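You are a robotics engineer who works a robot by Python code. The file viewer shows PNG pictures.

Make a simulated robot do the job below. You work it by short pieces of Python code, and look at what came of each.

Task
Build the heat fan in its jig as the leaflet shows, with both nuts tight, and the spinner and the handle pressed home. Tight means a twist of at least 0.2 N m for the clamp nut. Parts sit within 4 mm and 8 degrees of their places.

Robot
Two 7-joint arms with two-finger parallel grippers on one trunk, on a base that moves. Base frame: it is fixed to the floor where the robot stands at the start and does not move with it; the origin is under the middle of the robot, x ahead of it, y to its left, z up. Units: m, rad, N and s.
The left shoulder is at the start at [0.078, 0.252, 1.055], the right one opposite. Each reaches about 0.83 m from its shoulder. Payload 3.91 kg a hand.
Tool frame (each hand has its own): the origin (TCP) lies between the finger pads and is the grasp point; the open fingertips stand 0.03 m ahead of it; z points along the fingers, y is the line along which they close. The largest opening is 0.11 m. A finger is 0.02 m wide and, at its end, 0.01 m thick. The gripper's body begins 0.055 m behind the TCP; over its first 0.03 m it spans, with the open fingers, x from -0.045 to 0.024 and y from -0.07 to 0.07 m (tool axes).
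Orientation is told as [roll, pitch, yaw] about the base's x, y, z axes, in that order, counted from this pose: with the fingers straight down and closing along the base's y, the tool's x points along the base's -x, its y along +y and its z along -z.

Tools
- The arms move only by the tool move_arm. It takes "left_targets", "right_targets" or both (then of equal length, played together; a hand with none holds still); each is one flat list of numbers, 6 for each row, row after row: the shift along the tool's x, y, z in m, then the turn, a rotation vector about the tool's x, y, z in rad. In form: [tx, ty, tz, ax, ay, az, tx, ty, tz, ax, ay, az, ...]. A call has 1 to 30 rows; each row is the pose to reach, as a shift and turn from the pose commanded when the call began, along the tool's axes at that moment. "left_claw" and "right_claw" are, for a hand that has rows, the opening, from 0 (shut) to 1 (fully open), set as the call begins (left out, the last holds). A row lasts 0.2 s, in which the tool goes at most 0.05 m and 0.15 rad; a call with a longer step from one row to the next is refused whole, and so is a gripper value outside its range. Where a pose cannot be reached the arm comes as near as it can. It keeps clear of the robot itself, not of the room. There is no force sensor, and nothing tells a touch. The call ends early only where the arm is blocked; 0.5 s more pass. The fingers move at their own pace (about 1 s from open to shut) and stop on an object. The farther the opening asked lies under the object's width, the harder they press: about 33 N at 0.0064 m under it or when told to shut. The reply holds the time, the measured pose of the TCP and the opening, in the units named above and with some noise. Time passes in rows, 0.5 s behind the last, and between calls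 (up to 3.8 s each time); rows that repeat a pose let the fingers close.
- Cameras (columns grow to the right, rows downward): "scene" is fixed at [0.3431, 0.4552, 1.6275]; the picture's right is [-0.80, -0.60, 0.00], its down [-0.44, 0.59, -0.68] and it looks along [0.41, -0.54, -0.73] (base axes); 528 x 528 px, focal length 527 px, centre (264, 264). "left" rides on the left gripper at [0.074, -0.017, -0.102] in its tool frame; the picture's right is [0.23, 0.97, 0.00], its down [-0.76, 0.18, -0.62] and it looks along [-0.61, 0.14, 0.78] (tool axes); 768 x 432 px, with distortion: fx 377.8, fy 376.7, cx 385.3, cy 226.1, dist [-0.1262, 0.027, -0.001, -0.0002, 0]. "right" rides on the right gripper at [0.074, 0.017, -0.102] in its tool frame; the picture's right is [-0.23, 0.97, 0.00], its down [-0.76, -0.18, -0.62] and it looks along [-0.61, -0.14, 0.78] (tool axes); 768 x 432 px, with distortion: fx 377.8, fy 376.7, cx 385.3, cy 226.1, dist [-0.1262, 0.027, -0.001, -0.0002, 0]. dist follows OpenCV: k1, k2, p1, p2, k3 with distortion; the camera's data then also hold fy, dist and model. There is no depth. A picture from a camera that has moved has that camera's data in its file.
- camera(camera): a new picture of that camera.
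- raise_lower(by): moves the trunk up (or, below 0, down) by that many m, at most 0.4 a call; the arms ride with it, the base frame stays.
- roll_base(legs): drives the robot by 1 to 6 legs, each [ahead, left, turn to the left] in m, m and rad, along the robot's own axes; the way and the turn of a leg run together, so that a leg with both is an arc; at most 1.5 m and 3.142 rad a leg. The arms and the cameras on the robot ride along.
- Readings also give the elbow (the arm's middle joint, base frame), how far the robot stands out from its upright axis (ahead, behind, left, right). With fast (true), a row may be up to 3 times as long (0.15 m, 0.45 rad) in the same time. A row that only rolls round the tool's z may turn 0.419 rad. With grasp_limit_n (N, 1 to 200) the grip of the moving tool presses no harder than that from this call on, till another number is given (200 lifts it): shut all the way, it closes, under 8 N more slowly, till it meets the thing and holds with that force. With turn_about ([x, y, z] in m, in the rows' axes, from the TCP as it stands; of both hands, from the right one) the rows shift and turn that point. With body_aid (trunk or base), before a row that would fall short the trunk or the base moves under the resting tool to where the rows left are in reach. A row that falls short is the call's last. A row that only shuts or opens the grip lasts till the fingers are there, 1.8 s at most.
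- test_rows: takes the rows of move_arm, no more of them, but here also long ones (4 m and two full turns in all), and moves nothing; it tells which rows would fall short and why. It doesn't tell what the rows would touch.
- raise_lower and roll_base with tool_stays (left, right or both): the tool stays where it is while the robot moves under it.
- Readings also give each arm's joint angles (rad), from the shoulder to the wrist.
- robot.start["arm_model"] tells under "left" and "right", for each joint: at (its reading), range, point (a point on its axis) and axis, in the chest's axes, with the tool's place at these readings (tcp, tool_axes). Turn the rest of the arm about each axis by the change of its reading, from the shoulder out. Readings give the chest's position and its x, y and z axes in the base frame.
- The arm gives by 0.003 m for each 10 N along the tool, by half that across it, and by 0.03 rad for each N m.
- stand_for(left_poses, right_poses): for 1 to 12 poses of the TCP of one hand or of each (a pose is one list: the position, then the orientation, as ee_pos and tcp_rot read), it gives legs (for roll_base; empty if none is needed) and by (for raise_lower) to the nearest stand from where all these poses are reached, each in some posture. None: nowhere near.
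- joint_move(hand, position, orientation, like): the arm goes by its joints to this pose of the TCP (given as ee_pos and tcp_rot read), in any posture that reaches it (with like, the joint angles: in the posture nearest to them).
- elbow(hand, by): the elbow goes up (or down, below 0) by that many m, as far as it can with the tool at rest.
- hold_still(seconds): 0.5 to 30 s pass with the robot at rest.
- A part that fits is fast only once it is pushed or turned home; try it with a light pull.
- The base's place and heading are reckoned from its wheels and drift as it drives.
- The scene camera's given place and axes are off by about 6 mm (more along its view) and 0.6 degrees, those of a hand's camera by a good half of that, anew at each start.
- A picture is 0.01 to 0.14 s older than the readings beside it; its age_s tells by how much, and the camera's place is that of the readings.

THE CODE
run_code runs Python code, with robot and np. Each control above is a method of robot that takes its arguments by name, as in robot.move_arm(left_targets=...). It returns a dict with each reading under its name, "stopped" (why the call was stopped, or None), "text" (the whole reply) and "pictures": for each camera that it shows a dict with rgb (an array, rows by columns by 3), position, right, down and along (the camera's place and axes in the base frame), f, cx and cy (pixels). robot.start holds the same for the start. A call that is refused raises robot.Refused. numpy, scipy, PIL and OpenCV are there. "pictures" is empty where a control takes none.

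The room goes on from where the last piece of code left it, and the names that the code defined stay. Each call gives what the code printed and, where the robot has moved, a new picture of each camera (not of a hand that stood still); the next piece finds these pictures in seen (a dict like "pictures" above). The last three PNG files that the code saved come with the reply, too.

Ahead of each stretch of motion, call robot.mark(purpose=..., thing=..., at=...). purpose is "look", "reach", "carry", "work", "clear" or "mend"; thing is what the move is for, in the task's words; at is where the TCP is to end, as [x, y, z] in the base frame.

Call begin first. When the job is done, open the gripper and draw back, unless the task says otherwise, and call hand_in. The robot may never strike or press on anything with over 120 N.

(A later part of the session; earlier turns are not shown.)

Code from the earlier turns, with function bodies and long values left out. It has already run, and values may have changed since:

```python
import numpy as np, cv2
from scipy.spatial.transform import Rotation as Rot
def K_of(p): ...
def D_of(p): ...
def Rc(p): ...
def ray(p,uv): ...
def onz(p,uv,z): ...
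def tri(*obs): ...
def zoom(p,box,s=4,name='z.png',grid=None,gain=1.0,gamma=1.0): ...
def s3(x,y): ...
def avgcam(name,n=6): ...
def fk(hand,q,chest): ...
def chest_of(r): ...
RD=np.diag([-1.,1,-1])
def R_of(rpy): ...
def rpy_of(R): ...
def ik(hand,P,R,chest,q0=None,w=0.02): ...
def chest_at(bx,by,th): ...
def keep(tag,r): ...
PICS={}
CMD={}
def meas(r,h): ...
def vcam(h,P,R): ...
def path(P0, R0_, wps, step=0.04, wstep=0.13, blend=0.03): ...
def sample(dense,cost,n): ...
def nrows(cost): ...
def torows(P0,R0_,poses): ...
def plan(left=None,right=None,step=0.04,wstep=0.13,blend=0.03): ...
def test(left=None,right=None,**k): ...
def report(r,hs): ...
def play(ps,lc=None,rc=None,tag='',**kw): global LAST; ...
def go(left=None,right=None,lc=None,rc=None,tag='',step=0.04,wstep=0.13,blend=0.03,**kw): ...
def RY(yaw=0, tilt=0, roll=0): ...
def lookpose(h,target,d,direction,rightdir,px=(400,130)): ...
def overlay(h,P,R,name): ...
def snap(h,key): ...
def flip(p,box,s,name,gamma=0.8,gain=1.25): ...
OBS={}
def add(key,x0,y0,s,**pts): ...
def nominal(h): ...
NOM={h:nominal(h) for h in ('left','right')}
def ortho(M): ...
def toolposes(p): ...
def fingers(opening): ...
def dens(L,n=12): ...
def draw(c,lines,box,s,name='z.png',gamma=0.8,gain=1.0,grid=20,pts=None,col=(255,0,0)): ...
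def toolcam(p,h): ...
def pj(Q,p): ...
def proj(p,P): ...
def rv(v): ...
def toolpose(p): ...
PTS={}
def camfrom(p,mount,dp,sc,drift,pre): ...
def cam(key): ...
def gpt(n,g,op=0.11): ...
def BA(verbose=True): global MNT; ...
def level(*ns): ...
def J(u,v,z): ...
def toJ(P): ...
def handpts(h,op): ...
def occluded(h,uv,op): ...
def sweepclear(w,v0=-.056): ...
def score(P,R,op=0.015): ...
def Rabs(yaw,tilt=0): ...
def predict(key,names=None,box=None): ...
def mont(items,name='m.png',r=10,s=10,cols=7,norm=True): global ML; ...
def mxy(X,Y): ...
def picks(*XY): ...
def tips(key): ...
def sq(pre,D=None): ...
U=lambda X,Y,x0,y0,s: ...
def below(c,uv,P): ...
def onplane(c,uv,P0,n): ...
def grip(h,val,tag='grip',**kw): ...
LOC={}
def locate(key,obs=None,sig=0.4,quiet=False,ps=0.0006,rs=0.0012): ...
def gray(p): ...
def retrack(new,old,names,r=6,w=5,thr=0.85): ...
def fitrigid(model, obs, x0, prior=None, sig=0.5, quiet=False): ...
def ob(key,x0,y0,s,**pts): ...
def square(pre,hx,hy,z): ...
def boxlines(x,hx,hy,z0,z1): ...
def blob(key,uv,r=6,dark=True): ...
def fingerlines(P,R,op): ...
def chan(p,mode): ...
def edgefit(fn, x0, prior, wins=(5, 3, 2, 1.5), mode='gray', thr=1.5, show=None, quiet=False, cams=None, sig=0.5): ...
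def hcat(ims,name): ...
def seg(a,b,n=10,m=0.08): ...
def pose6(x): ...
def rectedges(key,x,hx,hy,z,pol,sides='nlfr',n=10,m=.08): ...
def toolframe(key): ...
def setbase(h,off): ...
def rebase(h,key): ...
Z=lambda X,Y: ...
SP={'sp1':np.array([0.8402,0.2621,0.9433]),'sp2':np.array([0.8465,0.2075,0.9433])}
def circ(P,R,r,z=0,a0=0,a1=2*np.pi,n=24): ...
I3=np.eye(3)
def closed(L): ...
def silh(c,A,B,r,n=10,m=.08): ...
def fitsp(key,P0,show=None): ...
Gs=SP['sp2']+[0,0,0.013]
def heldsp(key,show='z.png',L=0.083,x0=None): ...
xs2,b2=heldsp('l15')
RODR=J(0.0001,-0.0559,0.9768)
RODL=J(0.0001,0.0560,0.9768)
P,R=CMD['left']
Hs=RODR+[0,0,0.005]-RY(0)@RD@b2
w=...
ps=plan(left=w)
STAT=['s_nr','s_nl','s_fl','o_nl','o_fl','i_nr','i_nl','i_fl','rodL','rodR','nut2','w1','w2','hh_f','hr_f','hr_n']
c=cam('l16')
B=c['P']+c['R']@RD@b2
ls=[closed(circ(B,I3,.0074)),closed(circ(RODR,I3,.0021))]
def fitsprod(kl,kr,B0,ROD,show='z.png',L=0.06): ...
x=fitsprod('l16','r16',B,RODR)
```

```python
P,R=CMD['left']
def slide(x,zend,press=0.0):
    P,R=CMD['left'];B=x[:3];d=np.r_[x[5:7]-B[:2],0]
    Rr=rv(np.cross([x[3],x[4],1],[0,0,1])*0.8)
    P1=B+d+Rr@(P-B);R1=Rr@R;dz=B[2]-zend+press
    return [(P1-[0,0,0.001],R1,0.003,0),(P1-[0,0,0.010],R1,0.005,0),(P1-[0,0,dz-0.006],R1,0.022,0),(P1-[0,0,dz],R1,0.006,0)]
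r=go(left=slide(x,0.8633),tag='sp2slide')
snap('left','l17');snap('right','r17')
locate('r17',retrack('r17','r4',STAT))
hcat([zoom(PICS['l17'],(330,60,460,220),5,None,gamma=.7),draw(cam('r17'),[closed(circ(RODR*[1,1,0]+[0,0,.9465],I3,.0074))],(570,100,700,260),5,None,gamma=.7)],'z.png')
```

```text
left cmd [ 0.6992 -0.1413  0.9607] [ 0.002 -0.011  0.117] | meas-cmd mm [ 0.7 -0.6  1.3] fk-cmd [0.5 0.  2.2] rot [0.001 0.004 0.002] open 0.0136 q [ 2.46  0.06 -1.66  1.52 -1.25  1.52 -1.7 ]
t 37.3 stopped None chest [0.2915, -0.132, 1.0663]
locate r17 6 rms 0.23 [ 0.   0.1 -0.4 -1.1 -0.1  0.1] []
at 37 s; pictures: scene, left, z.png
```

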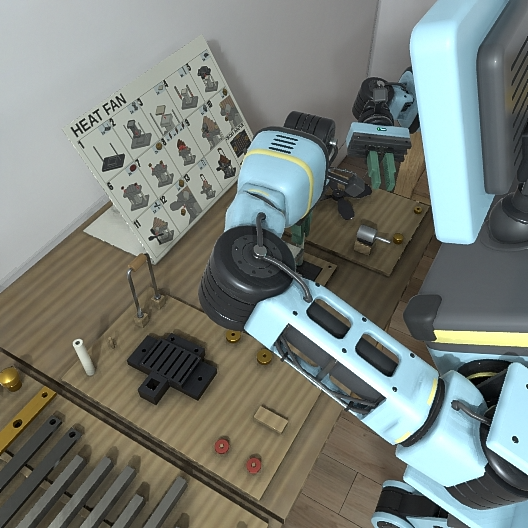

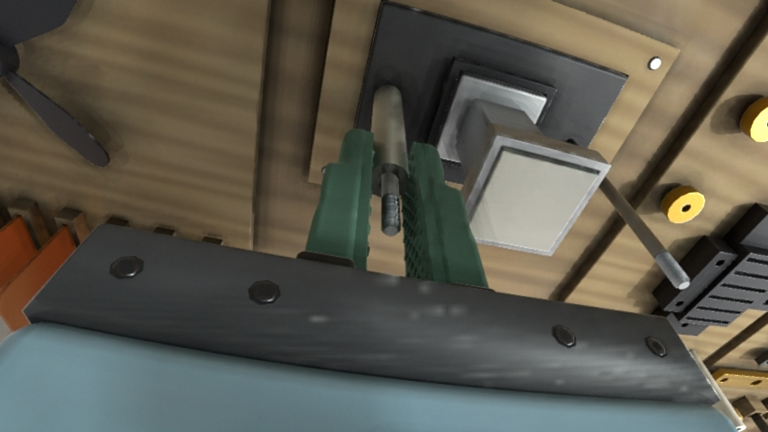

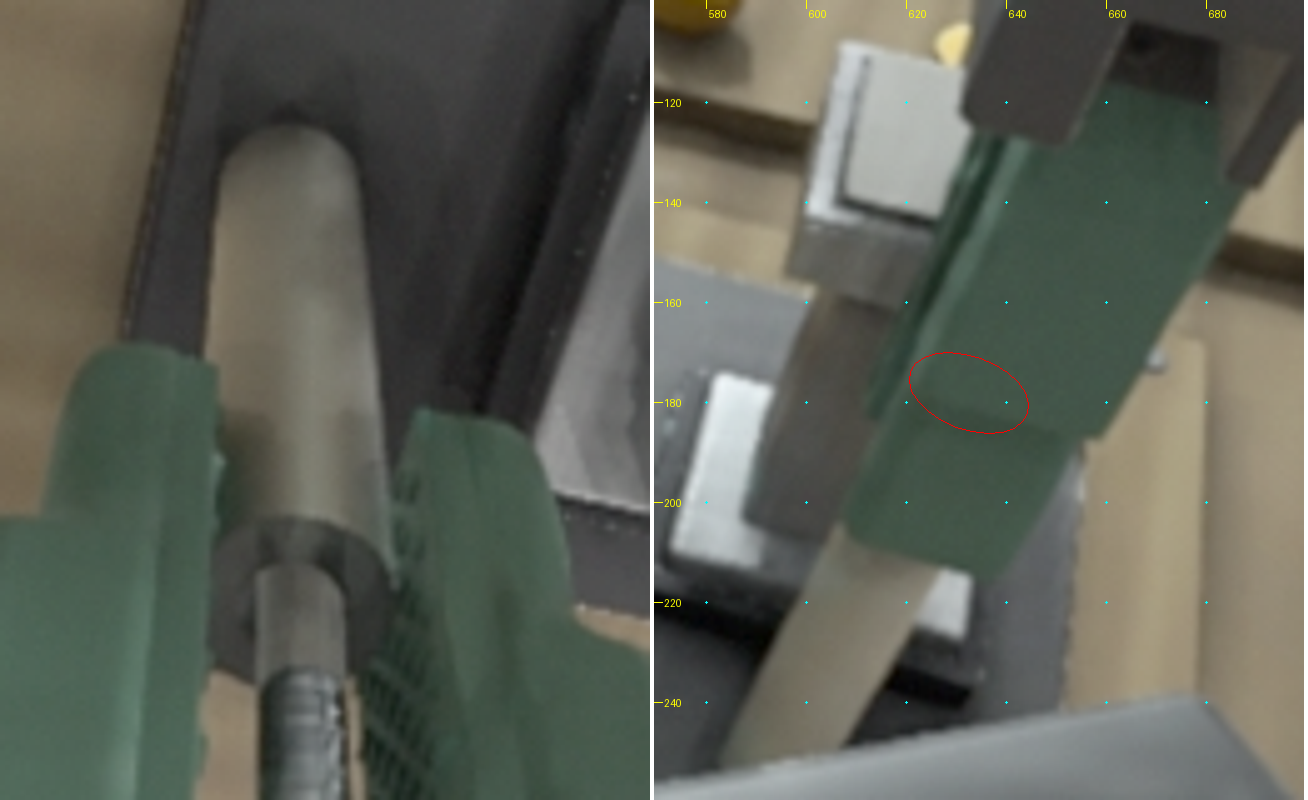

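```python
robot.mark(purpose='clear',thing='spacer',at=[*RODR[:2],1.025])
r=grip('left',0.25)
P,R=CMD['left']
robot.mark(purpose='reach',thing='second spacer',at=(SP['sp1']+[0,0,0.013]).tolist())
setbase('left',np.array([0.1,1.4,-1.5,1,-2,2])*1e-3);P,R=CMD['left']
Gs=SP['sp1']+[0,0,0.0125]
w=[(np.r_[P[:2],1.035],RY(0),0.03,0.018),(J(0.10,0.28,1.035),RY(0),0.045,0.05),(Gs+[0,0,0.05],RY(0),0.035,0.02),(Gs,RY(0),0.018)]
ps=plan(left=w);print([(toJ(P)*1e3).round().tolist() for P,R in ps['left']])
r=play(ps,tag='sp1down')
snap('left','l18')
x=fitsp('l18',SP['sp1'],show='z.png');c=cam('l18');print(x,'in tool',RD@c['R'].T@(x[:3]-c['P'])*1e3)
```

```text
left cmd [ 0.6992 -0.1413  0.9607] [ 0.002 -0.011  0.117] | meas-cmd mm [ 0.7 -0.6  1.3] fk-cmd [0.6 0.4 1.5] rot [0.001 0.004 0.002] open 0.0279 q [ 2.46  0.06 -1.66  1.52 -1.25  1.52 -1.7 ]
t 37.8 stopped None chest [0.2915, -0.1321, 1.0663]
[[-1.0, -55.0, 977.0], [-1.0, -55.0, 1006.0], [2.0, -46.0, 1034.0], [14.0, -5.0, 1035.0], [27.0, 36.0, 1035.0], [39.0, 77.0, 1035.0], [51.0, 118.0, 1035.0], [64.0, 159.0, 1035.0], [76.0, 200.0, 1035.0], [89.0, 241.0, 1035.0], [108.0, 275.0, 1031.0], [134.0, 298.0, 1024.0], [162.0, 314.0, 1015.0], [184.0, 327.0, 1001.0], [187.0, 328.0, 982.0], [187.0, 328.0, 965.0], [187.0, 328.0, 956.0]]
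left cmd [0.8406 0.2629 0.9565] [0.    0.    0.117] | meas-cmd mm [-0.  -0.4  0.8] fk-cmd [ 1.5 -1.1  0.1] rot [-0.001 -0.     0.001] open 0.0279 q [ 2.35  0.61 -1.68  1.02 -1.43  1.67 -2.74]
t 41.6 stopped None chest [0.2924, -0.1328, 1.0662]
edgefit n 66 of 66 med|e| 0.17 out 4
[0.8405 0.2622 0.9441 0.0073 0.0035] in tool [ -1.0122  -0.2078 -12.603 ]
at 42 s; pictures: scene, left, z.png
```

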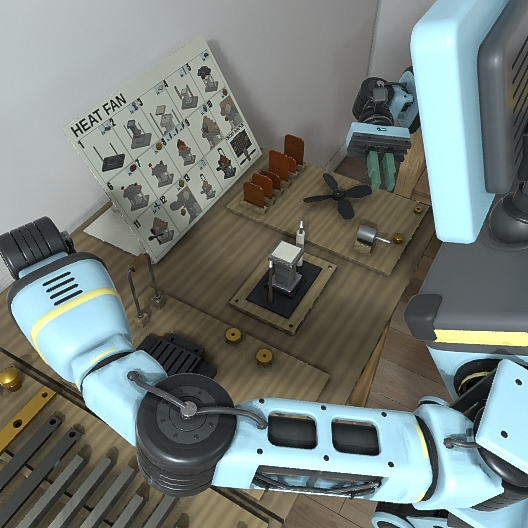

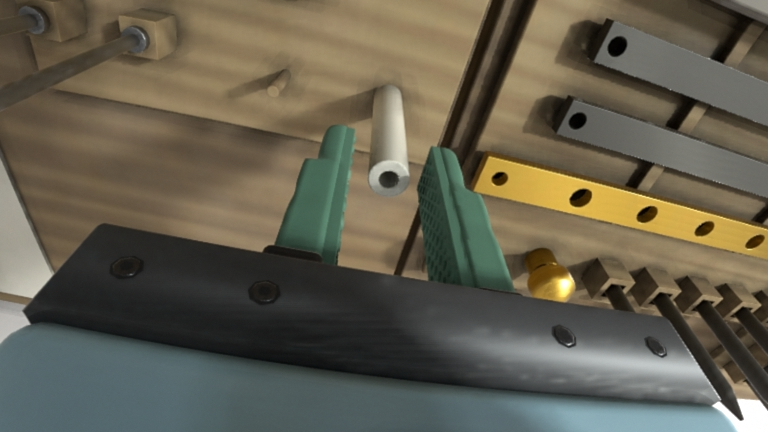

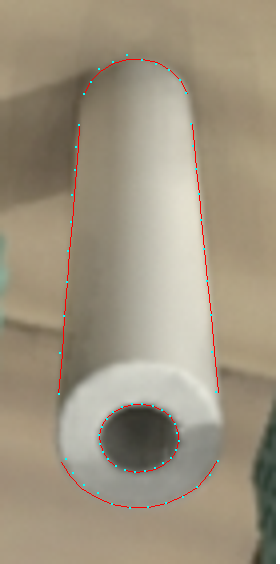

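```python
print('peg top',below(cam('l18'),(273,91),SP['sp2']))
r=grip('left',0.0)
snap('left','l19');xs1,b1=heldsp('l19',None,L=0.084)
robot.mark(purpose='carry',thing='second spacer',at=[*RODL[:2],0.96])
setbase('left',np.array([0.3,0.0,-0.9,-0.5,0.5,1])*1e-3)
P,R=CMD['left']
Hs=RODL+[0,0,0.005]-RY(0)@RD@b1
w=[(P+[0,0,0.065],R,0.025,0.025),(J(0.08,0.26,1.08),RY(0),0.045,0.05),(Hs+[0,0,0.025],RY(0),0.04,0.018),(Hs,RY(0),0.012)]
ps=plan(left=w);print([(toJ(P)*1e3).round().tolist() for P,R in ps['left']])
r=play(ps,tag='sp1hover')
snap('left','l20');snap('right','r20')
locate('r20',retrack('r20','r4',STAT))
c=cam('l20');B=c['P']+c['R']@RD@b1;print('bottom J',toJ(B)*1e3)
def fitsprod(kl,kr,B0,ROD,show='z.png',L=0.06,Lr=0.06,rr=(.006,.05)):
    cl,cr=cam(kl),cam(kr)
    def fn(x):
        B=x[:3];ax=np.array([x[3],x[4],1]);o=[]
        for k,c in((kl,cl),(kr,cr)):
            v=c['position']-B;a=np.arctan2(v[1],v[0])
            o+=[(k,circ(B,I3,.0074,0,a-1.3,a+1.3,14),0)]+[(k,s,0) for s in silh(c,B,B+ax*(L if k==kl else Lr),.0074,12)]
            Rd=np.r_[x[5:7],ROD[2]]
            o+=[(k,s,0) for s in silh(c,Rd-[0,0,.035 if k==kl else rr[0]],Rd-[0,0,.09 if k==kl else rr[1]],x[7],10)]
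        return o
    x=edgefit(fn,[*B0,0,0,*ROD[:2],.003],[.002,.002,.002,.02,.02,.001,.001,.0003],mode='rgb',wins=(3,2,1.5),show=show)
    print('bottom',toJ(x[:3])*1e3,'lean',x[3:5],'rod',toJ(np.r_[x[5:7],0])*1e3,x[7]);return x
x=fitsprod('l20','r20',B,RODL,Lr=0.04,rr=(.005,.045))
```

```text
peg top 0.8866742742065913
left cmd [0.8406 0.2629 0.9565] [0.    0.    0.117] | meas-cmd mm [-0.1 -0.4  0.9] fk-cmd [ 1.9 -1.2  0.1] rot [-0.001 -0.     0.001] open 0.0137 q [ 2.35  0.61 -1.68  1.02 -1.43  1.67 -2.74]
t 42.2 stopped None chest [0.2924, -0.1328, 1.0662]
edgefit n 59 of 62 med|e| 0.18 out 4
top [ -0.5773  -0.3335 -13.3717] tilt [ 0.0052 -0.0002] bottom [ -0.5629   0.1045 -97.3706]
[[187.0, 327.0, 971.0], [187.0, 327.0, 995.0], [180.0, 322.0, 1022.0], [150.0, 303.0, 1042.0], [117.0, 283.0, 1060.0], [87.0, 257.0, 1075.0], [67.0, 225.0, 1084.0], [53.0, 190.0, 1088.0], [39.0, 154.0, 1093.0], [25.0, 119.0, 1097.0], [12.0, 84.0, 1101.0], [1.0, 57.0, 1097.0], [1.0, 56.0, 1085.0], [1.0, 56.0, 1079.0]]
left cmd [ 0.6872 -0.0294  1.0792] [0.    0.    0.117] | meas-cmd mm [ 1.  -0.1 -0.4] fk-cmd [ 0.2 -0.7 -1.3] rot [-0.001 -0.     0.001] open 0.0137 q [ 2.64  0.35 -1.56  1.62 -1.09  1.72 -1.84]
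t 45.6 stopped None chest [0.2912, -0.1328, 1.0643]
locate r20 9 rms 0.2 [ 0.4  0.5 -0.2 -0.7 -0.1  0.9] []
bottom J [  0.8983  55.1014 981.2529]
edgefit n 110 of 116 med|e| 0.38 out 16
bottom [  1.0233  55.0589 980.1875] lean [-0.0241 -0.011 ] rod [-0.0618 54.5493  0.    ] 0.0023794528137600197
at 46 s; pictures: scene, left, z.png
```

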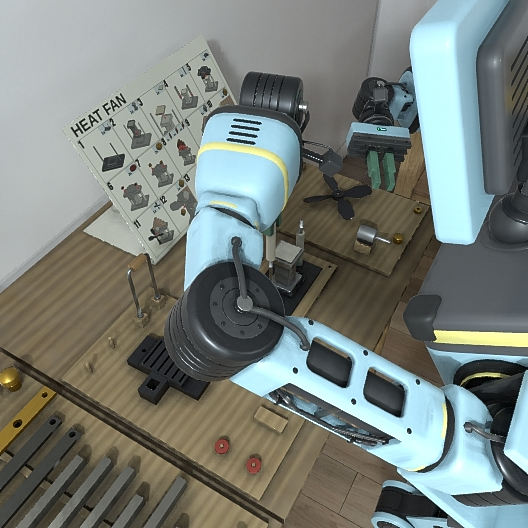

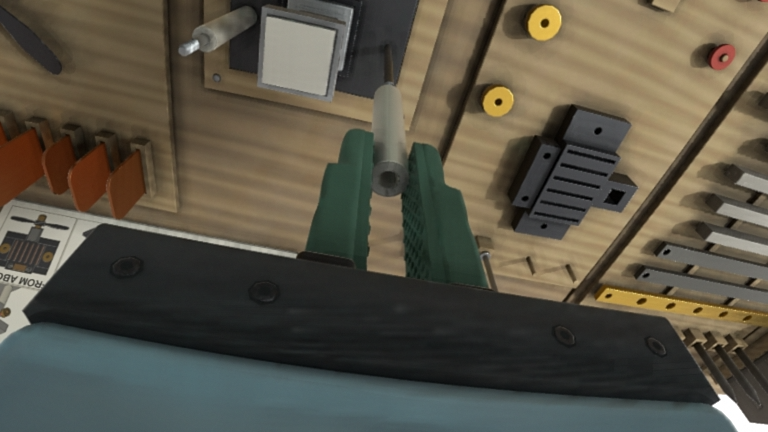

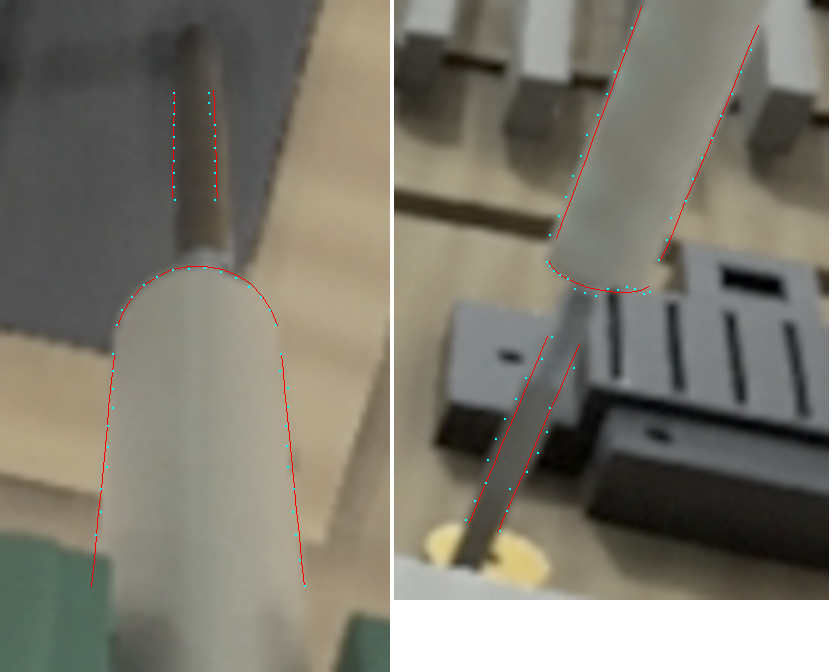

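```python
def warptrack(new,old,names,r=7,w=5,thr=0.8):
    # template from the old picture, warped through the horizontal plane of each point
    a,b=gray(PICS[old]),gray(PICS[new]);src={**LOC.get(old,{}),**OBS.get(old,{})};c0,c1=cam(old),cam(new);out={}
    for n in names:
        if n not in src or n not in PTS: continue
        X=PTS[n];Q=(X-c1['position'])@Rc(c1)
        if Q[2]<.03 or np.hypot(Q[0],Q[1])/Q[2]>1.45: continue
        g=proj(c1,X)[0]
        if g.min()<r+1 or g[0]>766-r or occluded(c1['hand'],g,c1['reply'][c1['hand']+'_opening'])[0]: continue
        Jf=lambda c:np.stack([proj(c,X+e)[0]-proj(c,X)[0] for e in([1e-3,0,0],[0,1e-3,0])],1)
        A=Jf(c0)@np.linalg.inv(Jf(c1));M=np.c_[A,src[n]-A@[r,r]]
        T=cv2.warpAffine(a,M,(2*r+1,2*r+1),flags=cv2.INTER_LINEAR|cv2.WARP_INVERSE_MAP,borderMode=cv2.BORDER_REPLICATE);S=cv2.getRectSubPix(b,(2*(r+w)+1,)*2,tuple(map(float,g)))
        m=cv2.matchTemplate(S,T,cv2.TM_CCOEFF_NORMED);_,v,_,(x,y)=cv2.minMaxLoc(m)
        if v<thr or x in(0,2*w) or y in(0,2*w): continue
        out[n]=g+[x-w+0.5*(m[y,x-1]-m[y,x+1])/(m[y,x-1]-2*v+m[y,x+1]),y-w+0.5*(m[y-1,x]-m[y+1,x])/(m[y-1,x]-2*v+m[y+1,x])]
    return out
def autoloc(key,olds,names=None,**k):
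    acc={}
    for o in olds:
        for n,uv in warptrack(key,o,names or FIX).items(): acc.setdefault(n,[]).append(uv)
    obs={n:np.median(v,0) for n,v in acc.items()};print(key,list(obs))
    if obs: locate(key,obs,**k)
FIX=['s_nr','s_nl','s_fl','s_fr','o_nl','o_fl','o_nr','i_nr','i_nl','i_fl','i_fr','nut1','nut2','w1','w2','hh_n','hh_f','hr_n','hr_f']
autoloc('l20',['l1','l4','l6','l16','r1'])
xs1,b1=heldsp('l20',None,L=0.084)
c=cam('l20');B=c['P']+c['R']@RD@b1;T=c['P']+c['R']@RD@xs1[:3];print('bottom J',toJ(B)*1e3,'top',toJ(T)*1e3)
ls=[closed(circ(B,I3,.0074))]
hcat([draw(c,ls+silh(c,RODL-[0,0,.11],RODL,.003)+silh(c,B,T,.0074),(360,35,420,150),7,None,gamma=.7),draw(cam('r20'),ls+silh(cam('r20'),RODL-[0,0,.06],RODL,.003)+silh(cam('r20'),B,T,.0074),(625,0,705,115),7,None,gamma=.8)],'z.png')
```

```text
l20 ['nut1', 'nut2', 'w1', 'hh_n', 'hh_f', 'hr_f', 'i_fr', 'hr_n']
locate l20 8 rms 0.31 [-0.6 -0.   0.1 -0.   0.1 -0.6] []
edgefit n 60 of 62 med|e| 0.24 out 9
top [ -0.4052  -0.2975 -13.5151] tilt [0.0042 0.0012] bottom [ -0.5035   0.0539 -97.5143]
bottom J [  0.3785  55.0693 981.2451] top [   0.511    54.9731 1065.2449]
at 46 s; pictures: z.png
```

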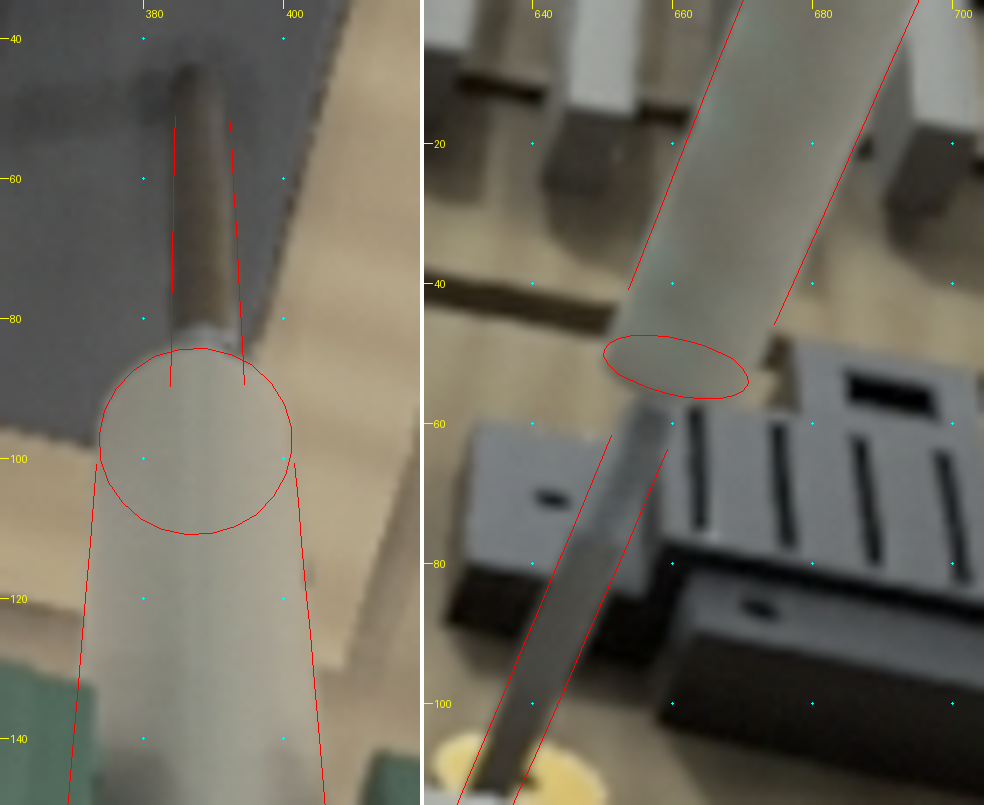

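```python
x=np.r_[B,0,0,J(0.0001,0.0558,0)[:2]]
r=go(left=slide(x,0.8638),tag='sp1slide')
snap('left','l21');snap('right','r21')
locate('r21',retrack('r21','r4',STAT))
hcat([zoom(PICS['l21'],(330,60,460,250),4,None,gamma=.7),draw(cam('r21'),[closed(circ(RODR*[1,1,0]+[0,0,.9465],I3,.0074)),closed(circ(RODL*[1,1,0]+[0,0,.863],I3,.0074))],(570,60,700,250),4,None,gamma=.7)],'z.png')
for n in('a1r','a1l','a6r','a6l','b_nr','b_nl','b_fr','b_fl','hr_n','hr_f','hh_n','hh_f','k_nr','k_nl','k_fr','k_fl'):
    HC=(PTS['hr_n']+PTS['hr_f'])/2;d=PTS['hr_f']-PTS['hr_n'];hy=np.arctan2(d[1],d[0]);print(n,(rv([0,0,-hy])@(PTS[n]-HC)*1e3).round(1))
print(HC,hy,np.linalg.norm(d))
```

```text
left cmd [ 0.6869 -0.0287  0.9617] [0.    0.    0.117] | meas-cmd mm [ 0.6  1.  -1.1] fk-cmd [1.3 0.1 0.5] rot [-0.003  0.002  0.001] open 0.0137 q [ 2.48  0.39 -1.68  1.8  -1.26  1.52 -1.77]
t 47.8 stopped None chest [0.2917, -0.1328, 1.0675]
locate r21 7 rms 0.19 [ 0.2  0.3 -0.3 -0.6  0.1  1.3] []
a1r [-34.6 -25.   10.7]
a1l [-34.9  25.1  10.6]
a6r [ 35.3 -24.8  10.7]
a6l [35.5 25.2 10.6]
b_nr [-40.7 -29.4  10.7]
b_nl [-41.   27.9  10.7]
b_fr [ 40.6 -28.8  10.6]
b_fl [40.9 28.7 10.6]
hr_n [-56.2   0.   -0. ]
hr_f [56.2  0.   0. ]
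hh_n [-23.8 -39.    6.2]
hh_f [ 24.2 -39.1   6.2]
k_nr [-8.2 40.1 10.3]
k_nl [-8.4 55.8 10.2]
k_fr [ 8.2 40.2 10.3]
k_fl [ 7.7 56.1 10.3]
[0.736  0.1779 0.8728] 0.14500467113256052 0.1124498119309918
at 48 s; pictures: scene, left, z.png
```

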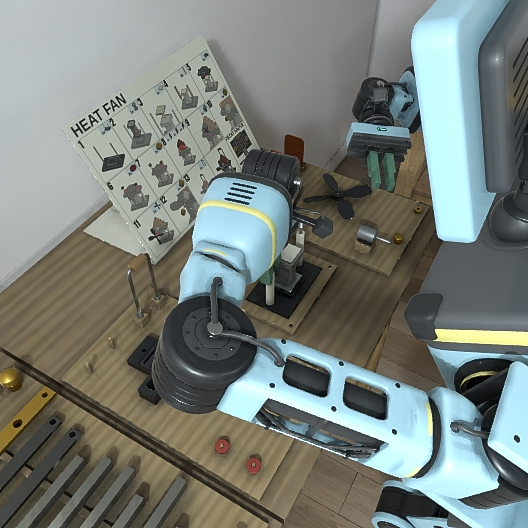

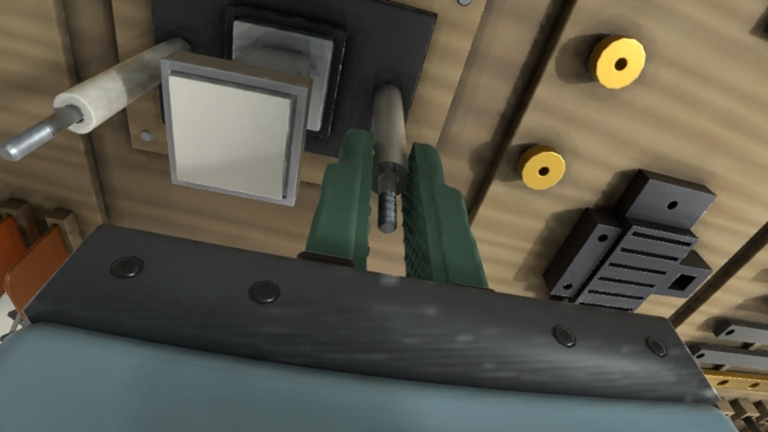

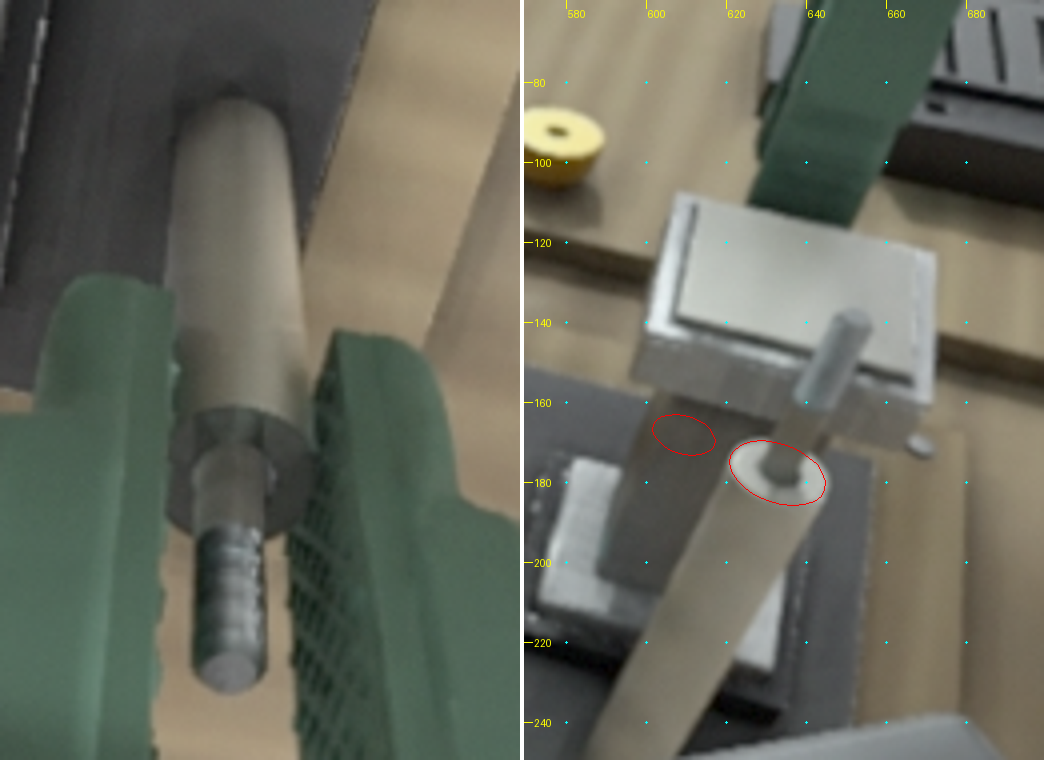

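```python
HANDLE=np.concatenate([seg([.8439,.1409,.86],[.8439,.1409,1.0],15,0),seg([.849,.0934,.86],[.849,.0934,1.0],15,0),seg([.8439,.1409,.997],[.849,.0934,.997],8,0)])
def handcloud(h,op):
    p=[handpts(h,op)]
    for x in(-.045,-.01,.024):
        for z in(-.055,-.085): p.append(seg([x,-.07,z],[x,.07,z],11,0))
    for sg in(-1,1):
        for x in(-.01,.01):
            for d in(0,.01): p.append(seg([x,sg*(op/2+d),.03],[x,sg*(op/2+d*1.5),-.045],8,0))
    p.append(seg([.03,0,-.12],NOM[h][0],4,0))
    return np.concatenate(p)
from scipy.spatial import cKDTree
def clear(ps,h,op,cloud,extra=None):
    T=cKDTree(cloud);hp=handcloud(h,op)
    if extra is not None: hp=np.r_[hp,extra]
    return [int(1e3*T.query(P+hp@R.T)[0].min()) for P,R in ps[h]]
robot.mark(purpose='clear',thing='second spacer',at=[*RODL[:2],1.025])
r=grip('left',0.25)
setbase('left',np.array([0.2,0.5,-0.5,0,0,0])*1e-3);P,R=CMD['left']
Gh=np.r_[HC[:2],0.8728+0.0015+0.030];Rh=Rabs(hy+np.pi/2)
robot.mark(purpose='reach',thing='head',at=Gh.tolist())
r=go(left=[(np.r_[P[:2],1.018],RY(0))],step=0.03,tag='up')
w=[(J(0.04,0.17,1.025),RY(0.8),0.04,0.05),(Gh+[0,0,0.06],Rh,0.03,0.015),(Gh+[0,0,0.04],Rh,0.02)]
ps=plan(left=w,wstep=0.145);print(len(ps['left']),clear(ps,'left',.1,HANDLE))
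r=play(ps,lc=0.88,tag='headpre')
snap('left','l22');snap('right','r22')
locate('r22',retrack('r22','r4',STAT))
mont([(k,uv,k+' '+n) for k in('l22',) for n,uv in predict(k,['a1r','a1l','a6r','a6l','b_nr','b_nl','b_fr','b_fl','hr_n','hr_f','hh_n','hh_f','k_nr','k_nl','k_fr','k_fl','w1','w2']).items()])
```

```text
left cmd [ 0.6869 -0.0287  0.9617] [0.    0.    0.117] | meas-cmd mm [ 0.6  1.2 -1.3] fk-cmd [ 1.5 -0.   0.4] rot [-0.003  0.002  0.001] open 0.0282 q [ 2.48  0.39 -1.68  1.8  -1.26  1.52 -1.77]
t 48.3 stopped None chest [0.2918, -0.1326, 1.0675]
left cmd [ 0.6868 -0.0282  1.018 ] [0.    0.    0.117] | meas-cmd mm [1.  0.6 0.1] fk-cmd [ 1.5  0.8 -0.7] rot [-0.003  0.002  0.001] open 0.0282 q [ 2.54  0.39 -1.61  1.73 -1.18  1.62 -1.8 ]
t 49.2 stopped None chest [0.2918, -0.1326, 1.0675]
13 [152, 150, 141, 127, 107, 90, 72, 60, 49, 46, 44, 43, 42]
left cmd [0.736  0.1779 0.9443] [0.    0.    1.716] | meas-cmd mm [ 1.5  0.8 -0.9] fk-cmd [ 2.6 -0.1 -0.6] rot [-0.003  0.001  0.004] open 0.097 q [ 2.55  0.78 -1.92  1.69 -1.29  1.49 -0.7 ]
t 52.2 stopped None chest [0.2918, -0.1327, 1.0679]
locate r22 10 rms 0.38 [ 0.2  0.2 -0.5 -0.6  0.1  0.6] []
at 52 s; pictures: scene, left, m.png
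```

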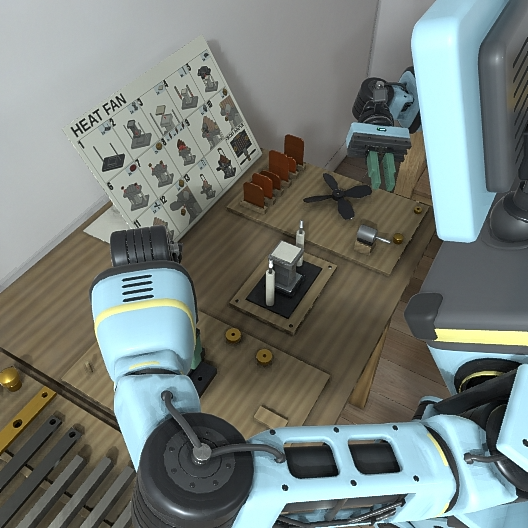

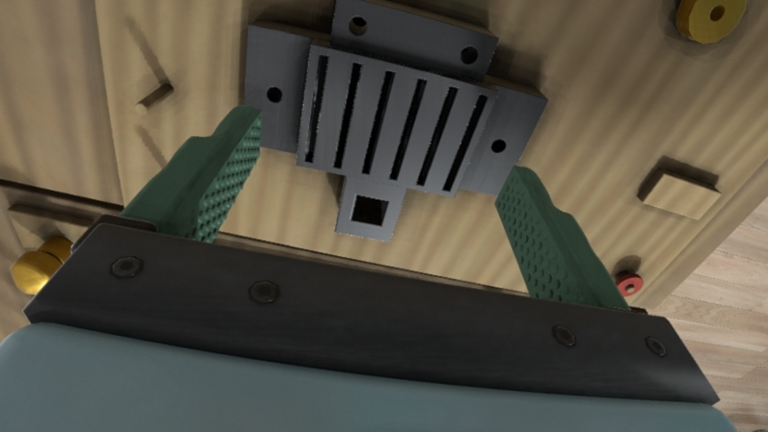

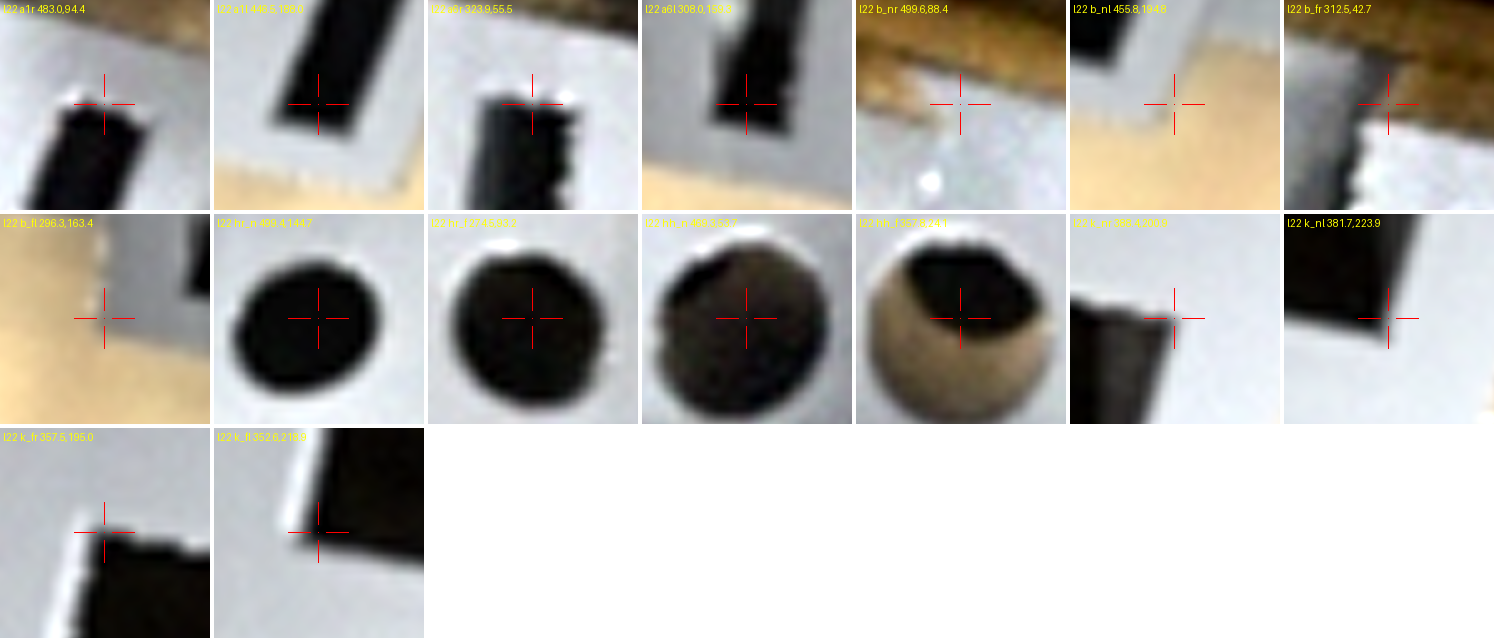

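```python
picks((107,112),(312,130),(528,103),(750,128),(1160,127),(1360,116),(97,329),(307,327),(527,331),(742,331),(958,337),(1177,319),(1387,339),(94,527),(299,545))
OBS['l22']['nut2']=blob('l22',(717,13),11)
sd=BA()
HC=(PTS['hr_n']+PTS['hr_f'])/2;d=PTS['hr_f']-PTS['hr_n'];hy=np.arctan2(d[1],d[0]);print(HC,hy,np.linalg.norm(d))
for n in('a1r','a1l','a6r','a6l','b_nr','b_nl','b_fr','b_fl','hr_n','hr_f','hh_n','hh_f','k_nr','k_nl','k_fr','k_fl'): print(n,(rv([0,0,-hy])@(PTS[n]-HC)*1e3).round(1),end='; ')
print();print('rods',toJ(PTS['rodL'])*1e3,toJ(PTS['rodR'])*1e3)
def headlines(x):
    P,R=pose6(x);B=lambda x0,x1,y0,y1,z:P+np.array([[x0,y0,z],[x1,y0,z],[x1,y1,z],[x0,y1,z],[x0,y0,z]])*1e-3@R.T
    L=[B(-40.7,40.7,-28.7,28.7,10.5),B(-70,70,-28.7,28.7,0),B(-34,34,-48,-28.7,6),B(-16,16,28.7,66,10.2),B(-8,8,40,56,10.2)]
    L+=[B(s-1.6,s+1.6,-25.3,25.3,10.5) for s in(-35,-21,-7,7,21,35)]
    return L+[closed(circ(P+R@np.array(c)*1e-3,R,.0035)) for c in([-56,0,0],[56,0,0],[-24,-39,6],[24,-39,6])]
draw(cam('l22'),headlines(np.r_[HC,0,0,hy]),(235,0,565,255),5,gamma=.7)
```

```text
left [-5.4 -0.2  0.2  0.1  1.2 -5.8] +- [0.2 0.2 0.5 0.8 1.1 0.8]
right [-0.9 -2.9 -0.7  5.5  1.8  0.3] +- [0.3 0.1 0.5 0.7 1.2 0.9]
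scene [-5.3  3.1 -5.7  3.   3.2 -9.7] +- [2.2 1.8 2.2 2.3 2.9 1.4]
drift [-2.   0.1  3.1] +- [0.7 1.3 1.9]
g [  9.6   0.8  29.6  23.   25.3  46.1 -64.3  23.1 -64.4] +- [0.1 0.1 0.4 0.3 0.2 0.3 0.5 0.3 0.5]
l1 rms 0.25 [] [ 0.2  0.   0.5  0.4 -0.3 -0.2]
r1 rms 0.29 [] [ 0.2  0.2  0.1  0.2 -0.3 -0.6]
s0 rms 0.3 [('k_fl', [-0.4, 1.2])] 
l0 rms 0.31 [] [-0.3 -0.1 -0.2 -0.2  0.7 -0.1]
r0 rms 0.41 [] [ 0.3  0.1  0.1  0.2 -0.1 -0.2]
l4 rms 0.2 [] [-0.1 -0.2  0.1 -0.3  0.4  0.5]
r4 rms 0.36 [('b_fr', [1.2, -0.4])] [ 0.1 -0.1 -0.2  0.  -0.1  0. ]
l6 rms 0.26 [] [-0.3 -0.2 -0.   0.1  0.3 -0.3]
l8 rms 0.18 [] [-0.1  0.4  0.2 -0.2 -0.1  0.2]
l16 rms 0.17 [] [ 0.   0.2 -0.2 -0.  -0.3 -0.3]
l22 rms 0.28 [] [-0.1 -0.4 -0.4 -0.2 -0.1  0.5]
gleft rms 0.28 [] 
gright rms 0.26 [] 
[0.7362 0.178  0.8728] 0.1453191158166226 0.1121650099853765
a1r [-34.9 -25.3  10.9]; a1l [-35.1  25.5  10.8]; a6r [ 35.1 -25.3  10.8]; a6l [35.  25.4 10.8]; b_nr [-40.9 -29.4  10.8]; b_nl [-40.9  28.3  10.8]; b_fr [ 41.2 -28.7  10.7]; b_fl [40.8 28.6 10.7]; hr_n [-56.1  -0.   -0. ]; hr_f [56.1  0.   0. ]; hh_n [-24.  -39.    6.3]; hh_f [ 23.9 -39.    6.4]; k_nr [-8.5 39.7 10.2]; k_nl [-8.7 56.1 10.2]; k_fr [ 8.4 39.8 10.1]; k_fl [ 8.1 56.4 10.2]; 
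rods [  0.1537  55.9687 976.8956] [  0.0672 -55.9801 976.9483]
at 52 s; pictures: z.png
```

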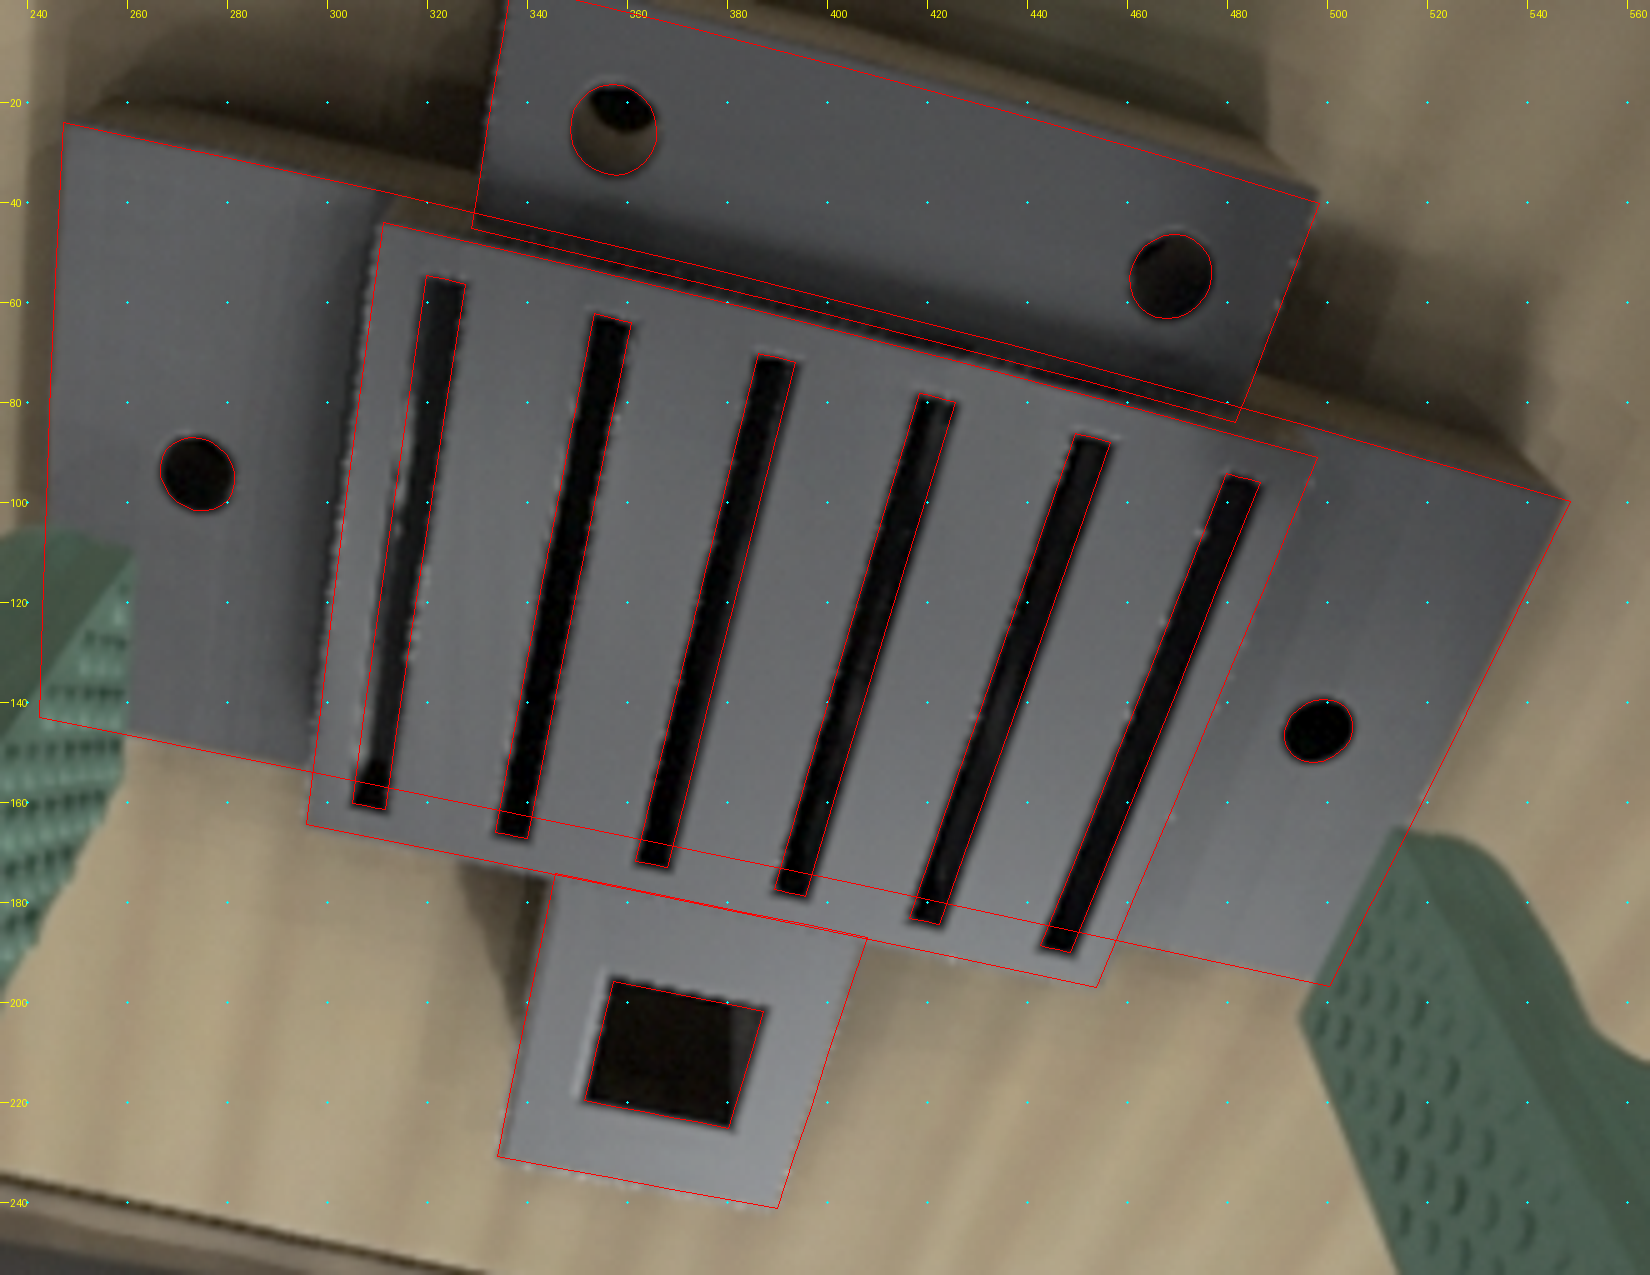

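```python
rebase('left','l22')
Gh=np.r_[HC[:2],0.8728+0.0016+0.0298];Rh=Rabs(hy+np.pi/2)
r=go(left=[(Gh,Rh)],step=0.016,tag='headdown')
r=grip('left',0.0)
snap('left','l23')
def headedges(key,x,c,holes=True):
    P,R=pose6(x);W=lambda p:P+R@(np.array(p)*1e-3);o=[]
    for s in(-35,-21,-7,7,21,35):
        o+=[(key,seg(W([s-1.6,-25.3,10.7]),W([s-1.6,25.3,10.7]),6),-1),(key,seg(W([s+1.6,25.3,10.7]),W([s+1.6,-25.3,10.7]),6),-1)]
    o+=[(key,seg(W(a),W(b),5,.15),-1) for a,b in(([-8.2,40,10.2],[-8.2,56.2,10.2]),([-8.2,56.2,10.2],[8.2,56.2,10.2]),([8.2,56.2,10.2],[8.2,40,10.2]),([8.2,40,10.2],[-8.2,40,10.2]))]
    o+=[(key,circ(W([sx*24,-39,6.3]),R,.0035,n=16)[::-1],-1) for sx in(-1,1)]
    if holes: o+=[(key,circ(W([sx*56.05,0,0]),R,.0035,n=16)[::-1],-1) for sx in(-1,1)]
    return o
def vis(key,c,curves):
    h=PICS[key]['hand'];op=PICS[key]['reply'][h+'_opening']
    return [i for i,cv in enumerate(curves) if not occluded(h,proj(c,cv[1]),op).any()]
def heldhead(key,x0,show='z.png'):
    c=toolframe(key);idx=vis(key,c,headedges(key,x0,c))
    x=edgefit(lambda x:[headedges(key,x,c)[i] for i in idx],x0,[.002,.002,.002,.02,.02,.02],mode='log',wins=(3,2,1.5),show=show,cams={key:c});print(x*1e3);return x
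xh=heldhead('l23',np.array([0,0,-.0314,0,0,-np.pi/2]))
```

```text
rebase [ 2.2  0.2 -1.1 -2.7  2.   3.4] total [ 2.4  0.7 -1.6 -2.7  2.   3.4]
left cmd [0.7362 0.178  0.9042] [0.    0.    1.716] | meas-cmd mm [-1.2  0.1  0.2] fk-cmd [ 0.2 -0.4  0.2] rot [ 0.003 -0.003 -0.003] open 0.097 q [ 2.48  0.79 -1.94  1.72 -1.35  1.42 -0.68]
t 53.2 stopped None chest [0.2917, -0.1327, 1.0679]
left cmd [0.7362 0.178  0.9042] [0.    0.    1.716] | meas-cmd mm [-0.4 -0.3  1.6] fk-cmd [0.1 0.4 1.6] rot [ 0.003 -0.002 -0.003] open 0.0816 q [ 2.49  0.79 -1.94  1.72 -1.35  1.43 -0.68]
t 54.2 stopped None chest [0.2917, -0.1326, 1.0679]
edgefit n 102 of 103 med|e| 0.32 out 4
[   -0.1695    -0.2577   -31.9878    -3.8341   -15.0513 -1569.407 ]
at 54 s; pictures: scene, left, z.png
```

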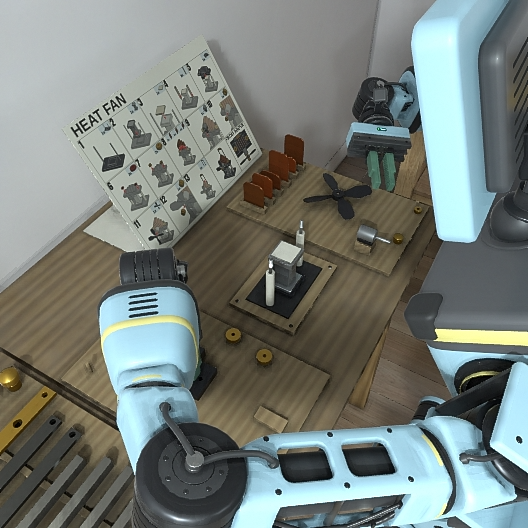

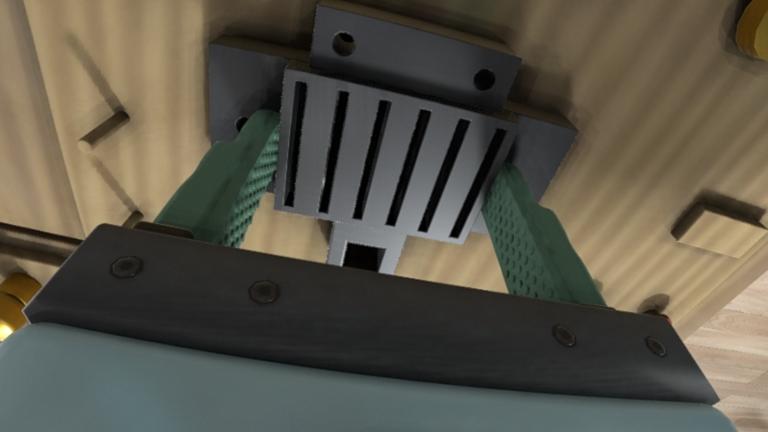

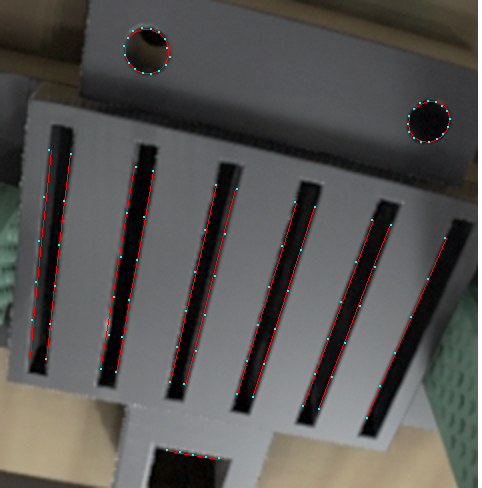

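```python
robot.mark(purpose='carry',thing='head',at=J(0,0,0.991).tolist())
setbase('left',np.array([1.0,0,-1.0,0,0,0])*1e-3);P,R=CMD['left']
Hh=J(0,0,1.027);Rj=RY(np.pi)
w=[(P+[0,0,0.05],R,0.02,0.025),(J(0.04,0.19,1.035),RY(np.pi*0.72),0.035,0.05),(Hh+[0,0,0.018],Rj,0.03,0.014),(Hh,Rj,0.01)]
ps=plan(left=w,wstep=0.12)
hx=np.concatenate([seg([sx*.029,-.07,.0445],[sx*.029,.07,.0445],15,0) for sx in(-1,0,1)]+[seg([-.066,-.016,.0445],[-.066,.016,.0445],4,0),seg([.048,-.034,.0445],[.048,.034,.0445],6,0)])
RODS=np.concatenate([seg(RODL-[0,0,.1],RODL,20,0),seg(RODR-[0,0,.1],RODR,20,0)])
print(len(ps['left']),clear(ps,'left',.082,HANDLE,hx),clear(ps,'left',.082,RODS,hx))
t=robot.test_rows(left_targets=torows(*CMD['left'],ps['left']));print(t['text'])
if 'every row' in t['text']:
    r=play(ps,tag='headhover')
    snap('left','l24');snap('right','r24')
    locate('r24',retrack('r24','r4',[n for n in STAT if n[0]!='h']))
    xh=heldhead('l24',np.array([0,0,-.0318,0,0,-np.pi/2]))
    mont([(k,uv,k+' '+n) for k in('l24',) for n,uv in predict(k,['s_nr','s_nl','s_fl','s_fr','i_nr','i_nl','i_fl','i_fr','o_fl','o_nl','nut1','nut2','w1','w2']).items()])
    zoom(PICS['r24'],(520,0,768,220),5,'z2.png',grid=20,gamma=.6)
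```

```text
18 [39, 39, 40, 41, 45, 49, 54, 61, 69, 77, 87, 98, 112, 129, 149, 169, 171, 171] [120, 128, 138, 134, 122, 104, 85, 66, 45, 26, 22, 18, 21, 24, 24, 20, 11, 6]
every row is in reach
left cmd [ 0.6931 -0.085   1.027 ] [ 0.     0.    -3.025] | meas-cmd mm [-0.5  0.9 -0.3] fk-cmd [-0.7  1.3  0.5] rot [-0.001 -0.002 -0.005] open 0.0816 q [ 2.69  0.21 -1.75  1.6  -1.04  1.51  1.32]
t 58.2 stopped None chest [0.2914, -0.1319, 1.065]
locate r24 5 rms 0.38 [ 0.7 -0.1 -0.4 -0.5 -0.3 -0.6] [('i_nl', [-0.9, 0.5])]
edgefit n 96 of 103 med|e| 0.39 out 15
[   -0.2756    -0.2243   -32.2264    -7.7322    -8.4988 -1567.057 ]
at 58 s; pictures: scene, left, z.png, m.png, z2.png
```

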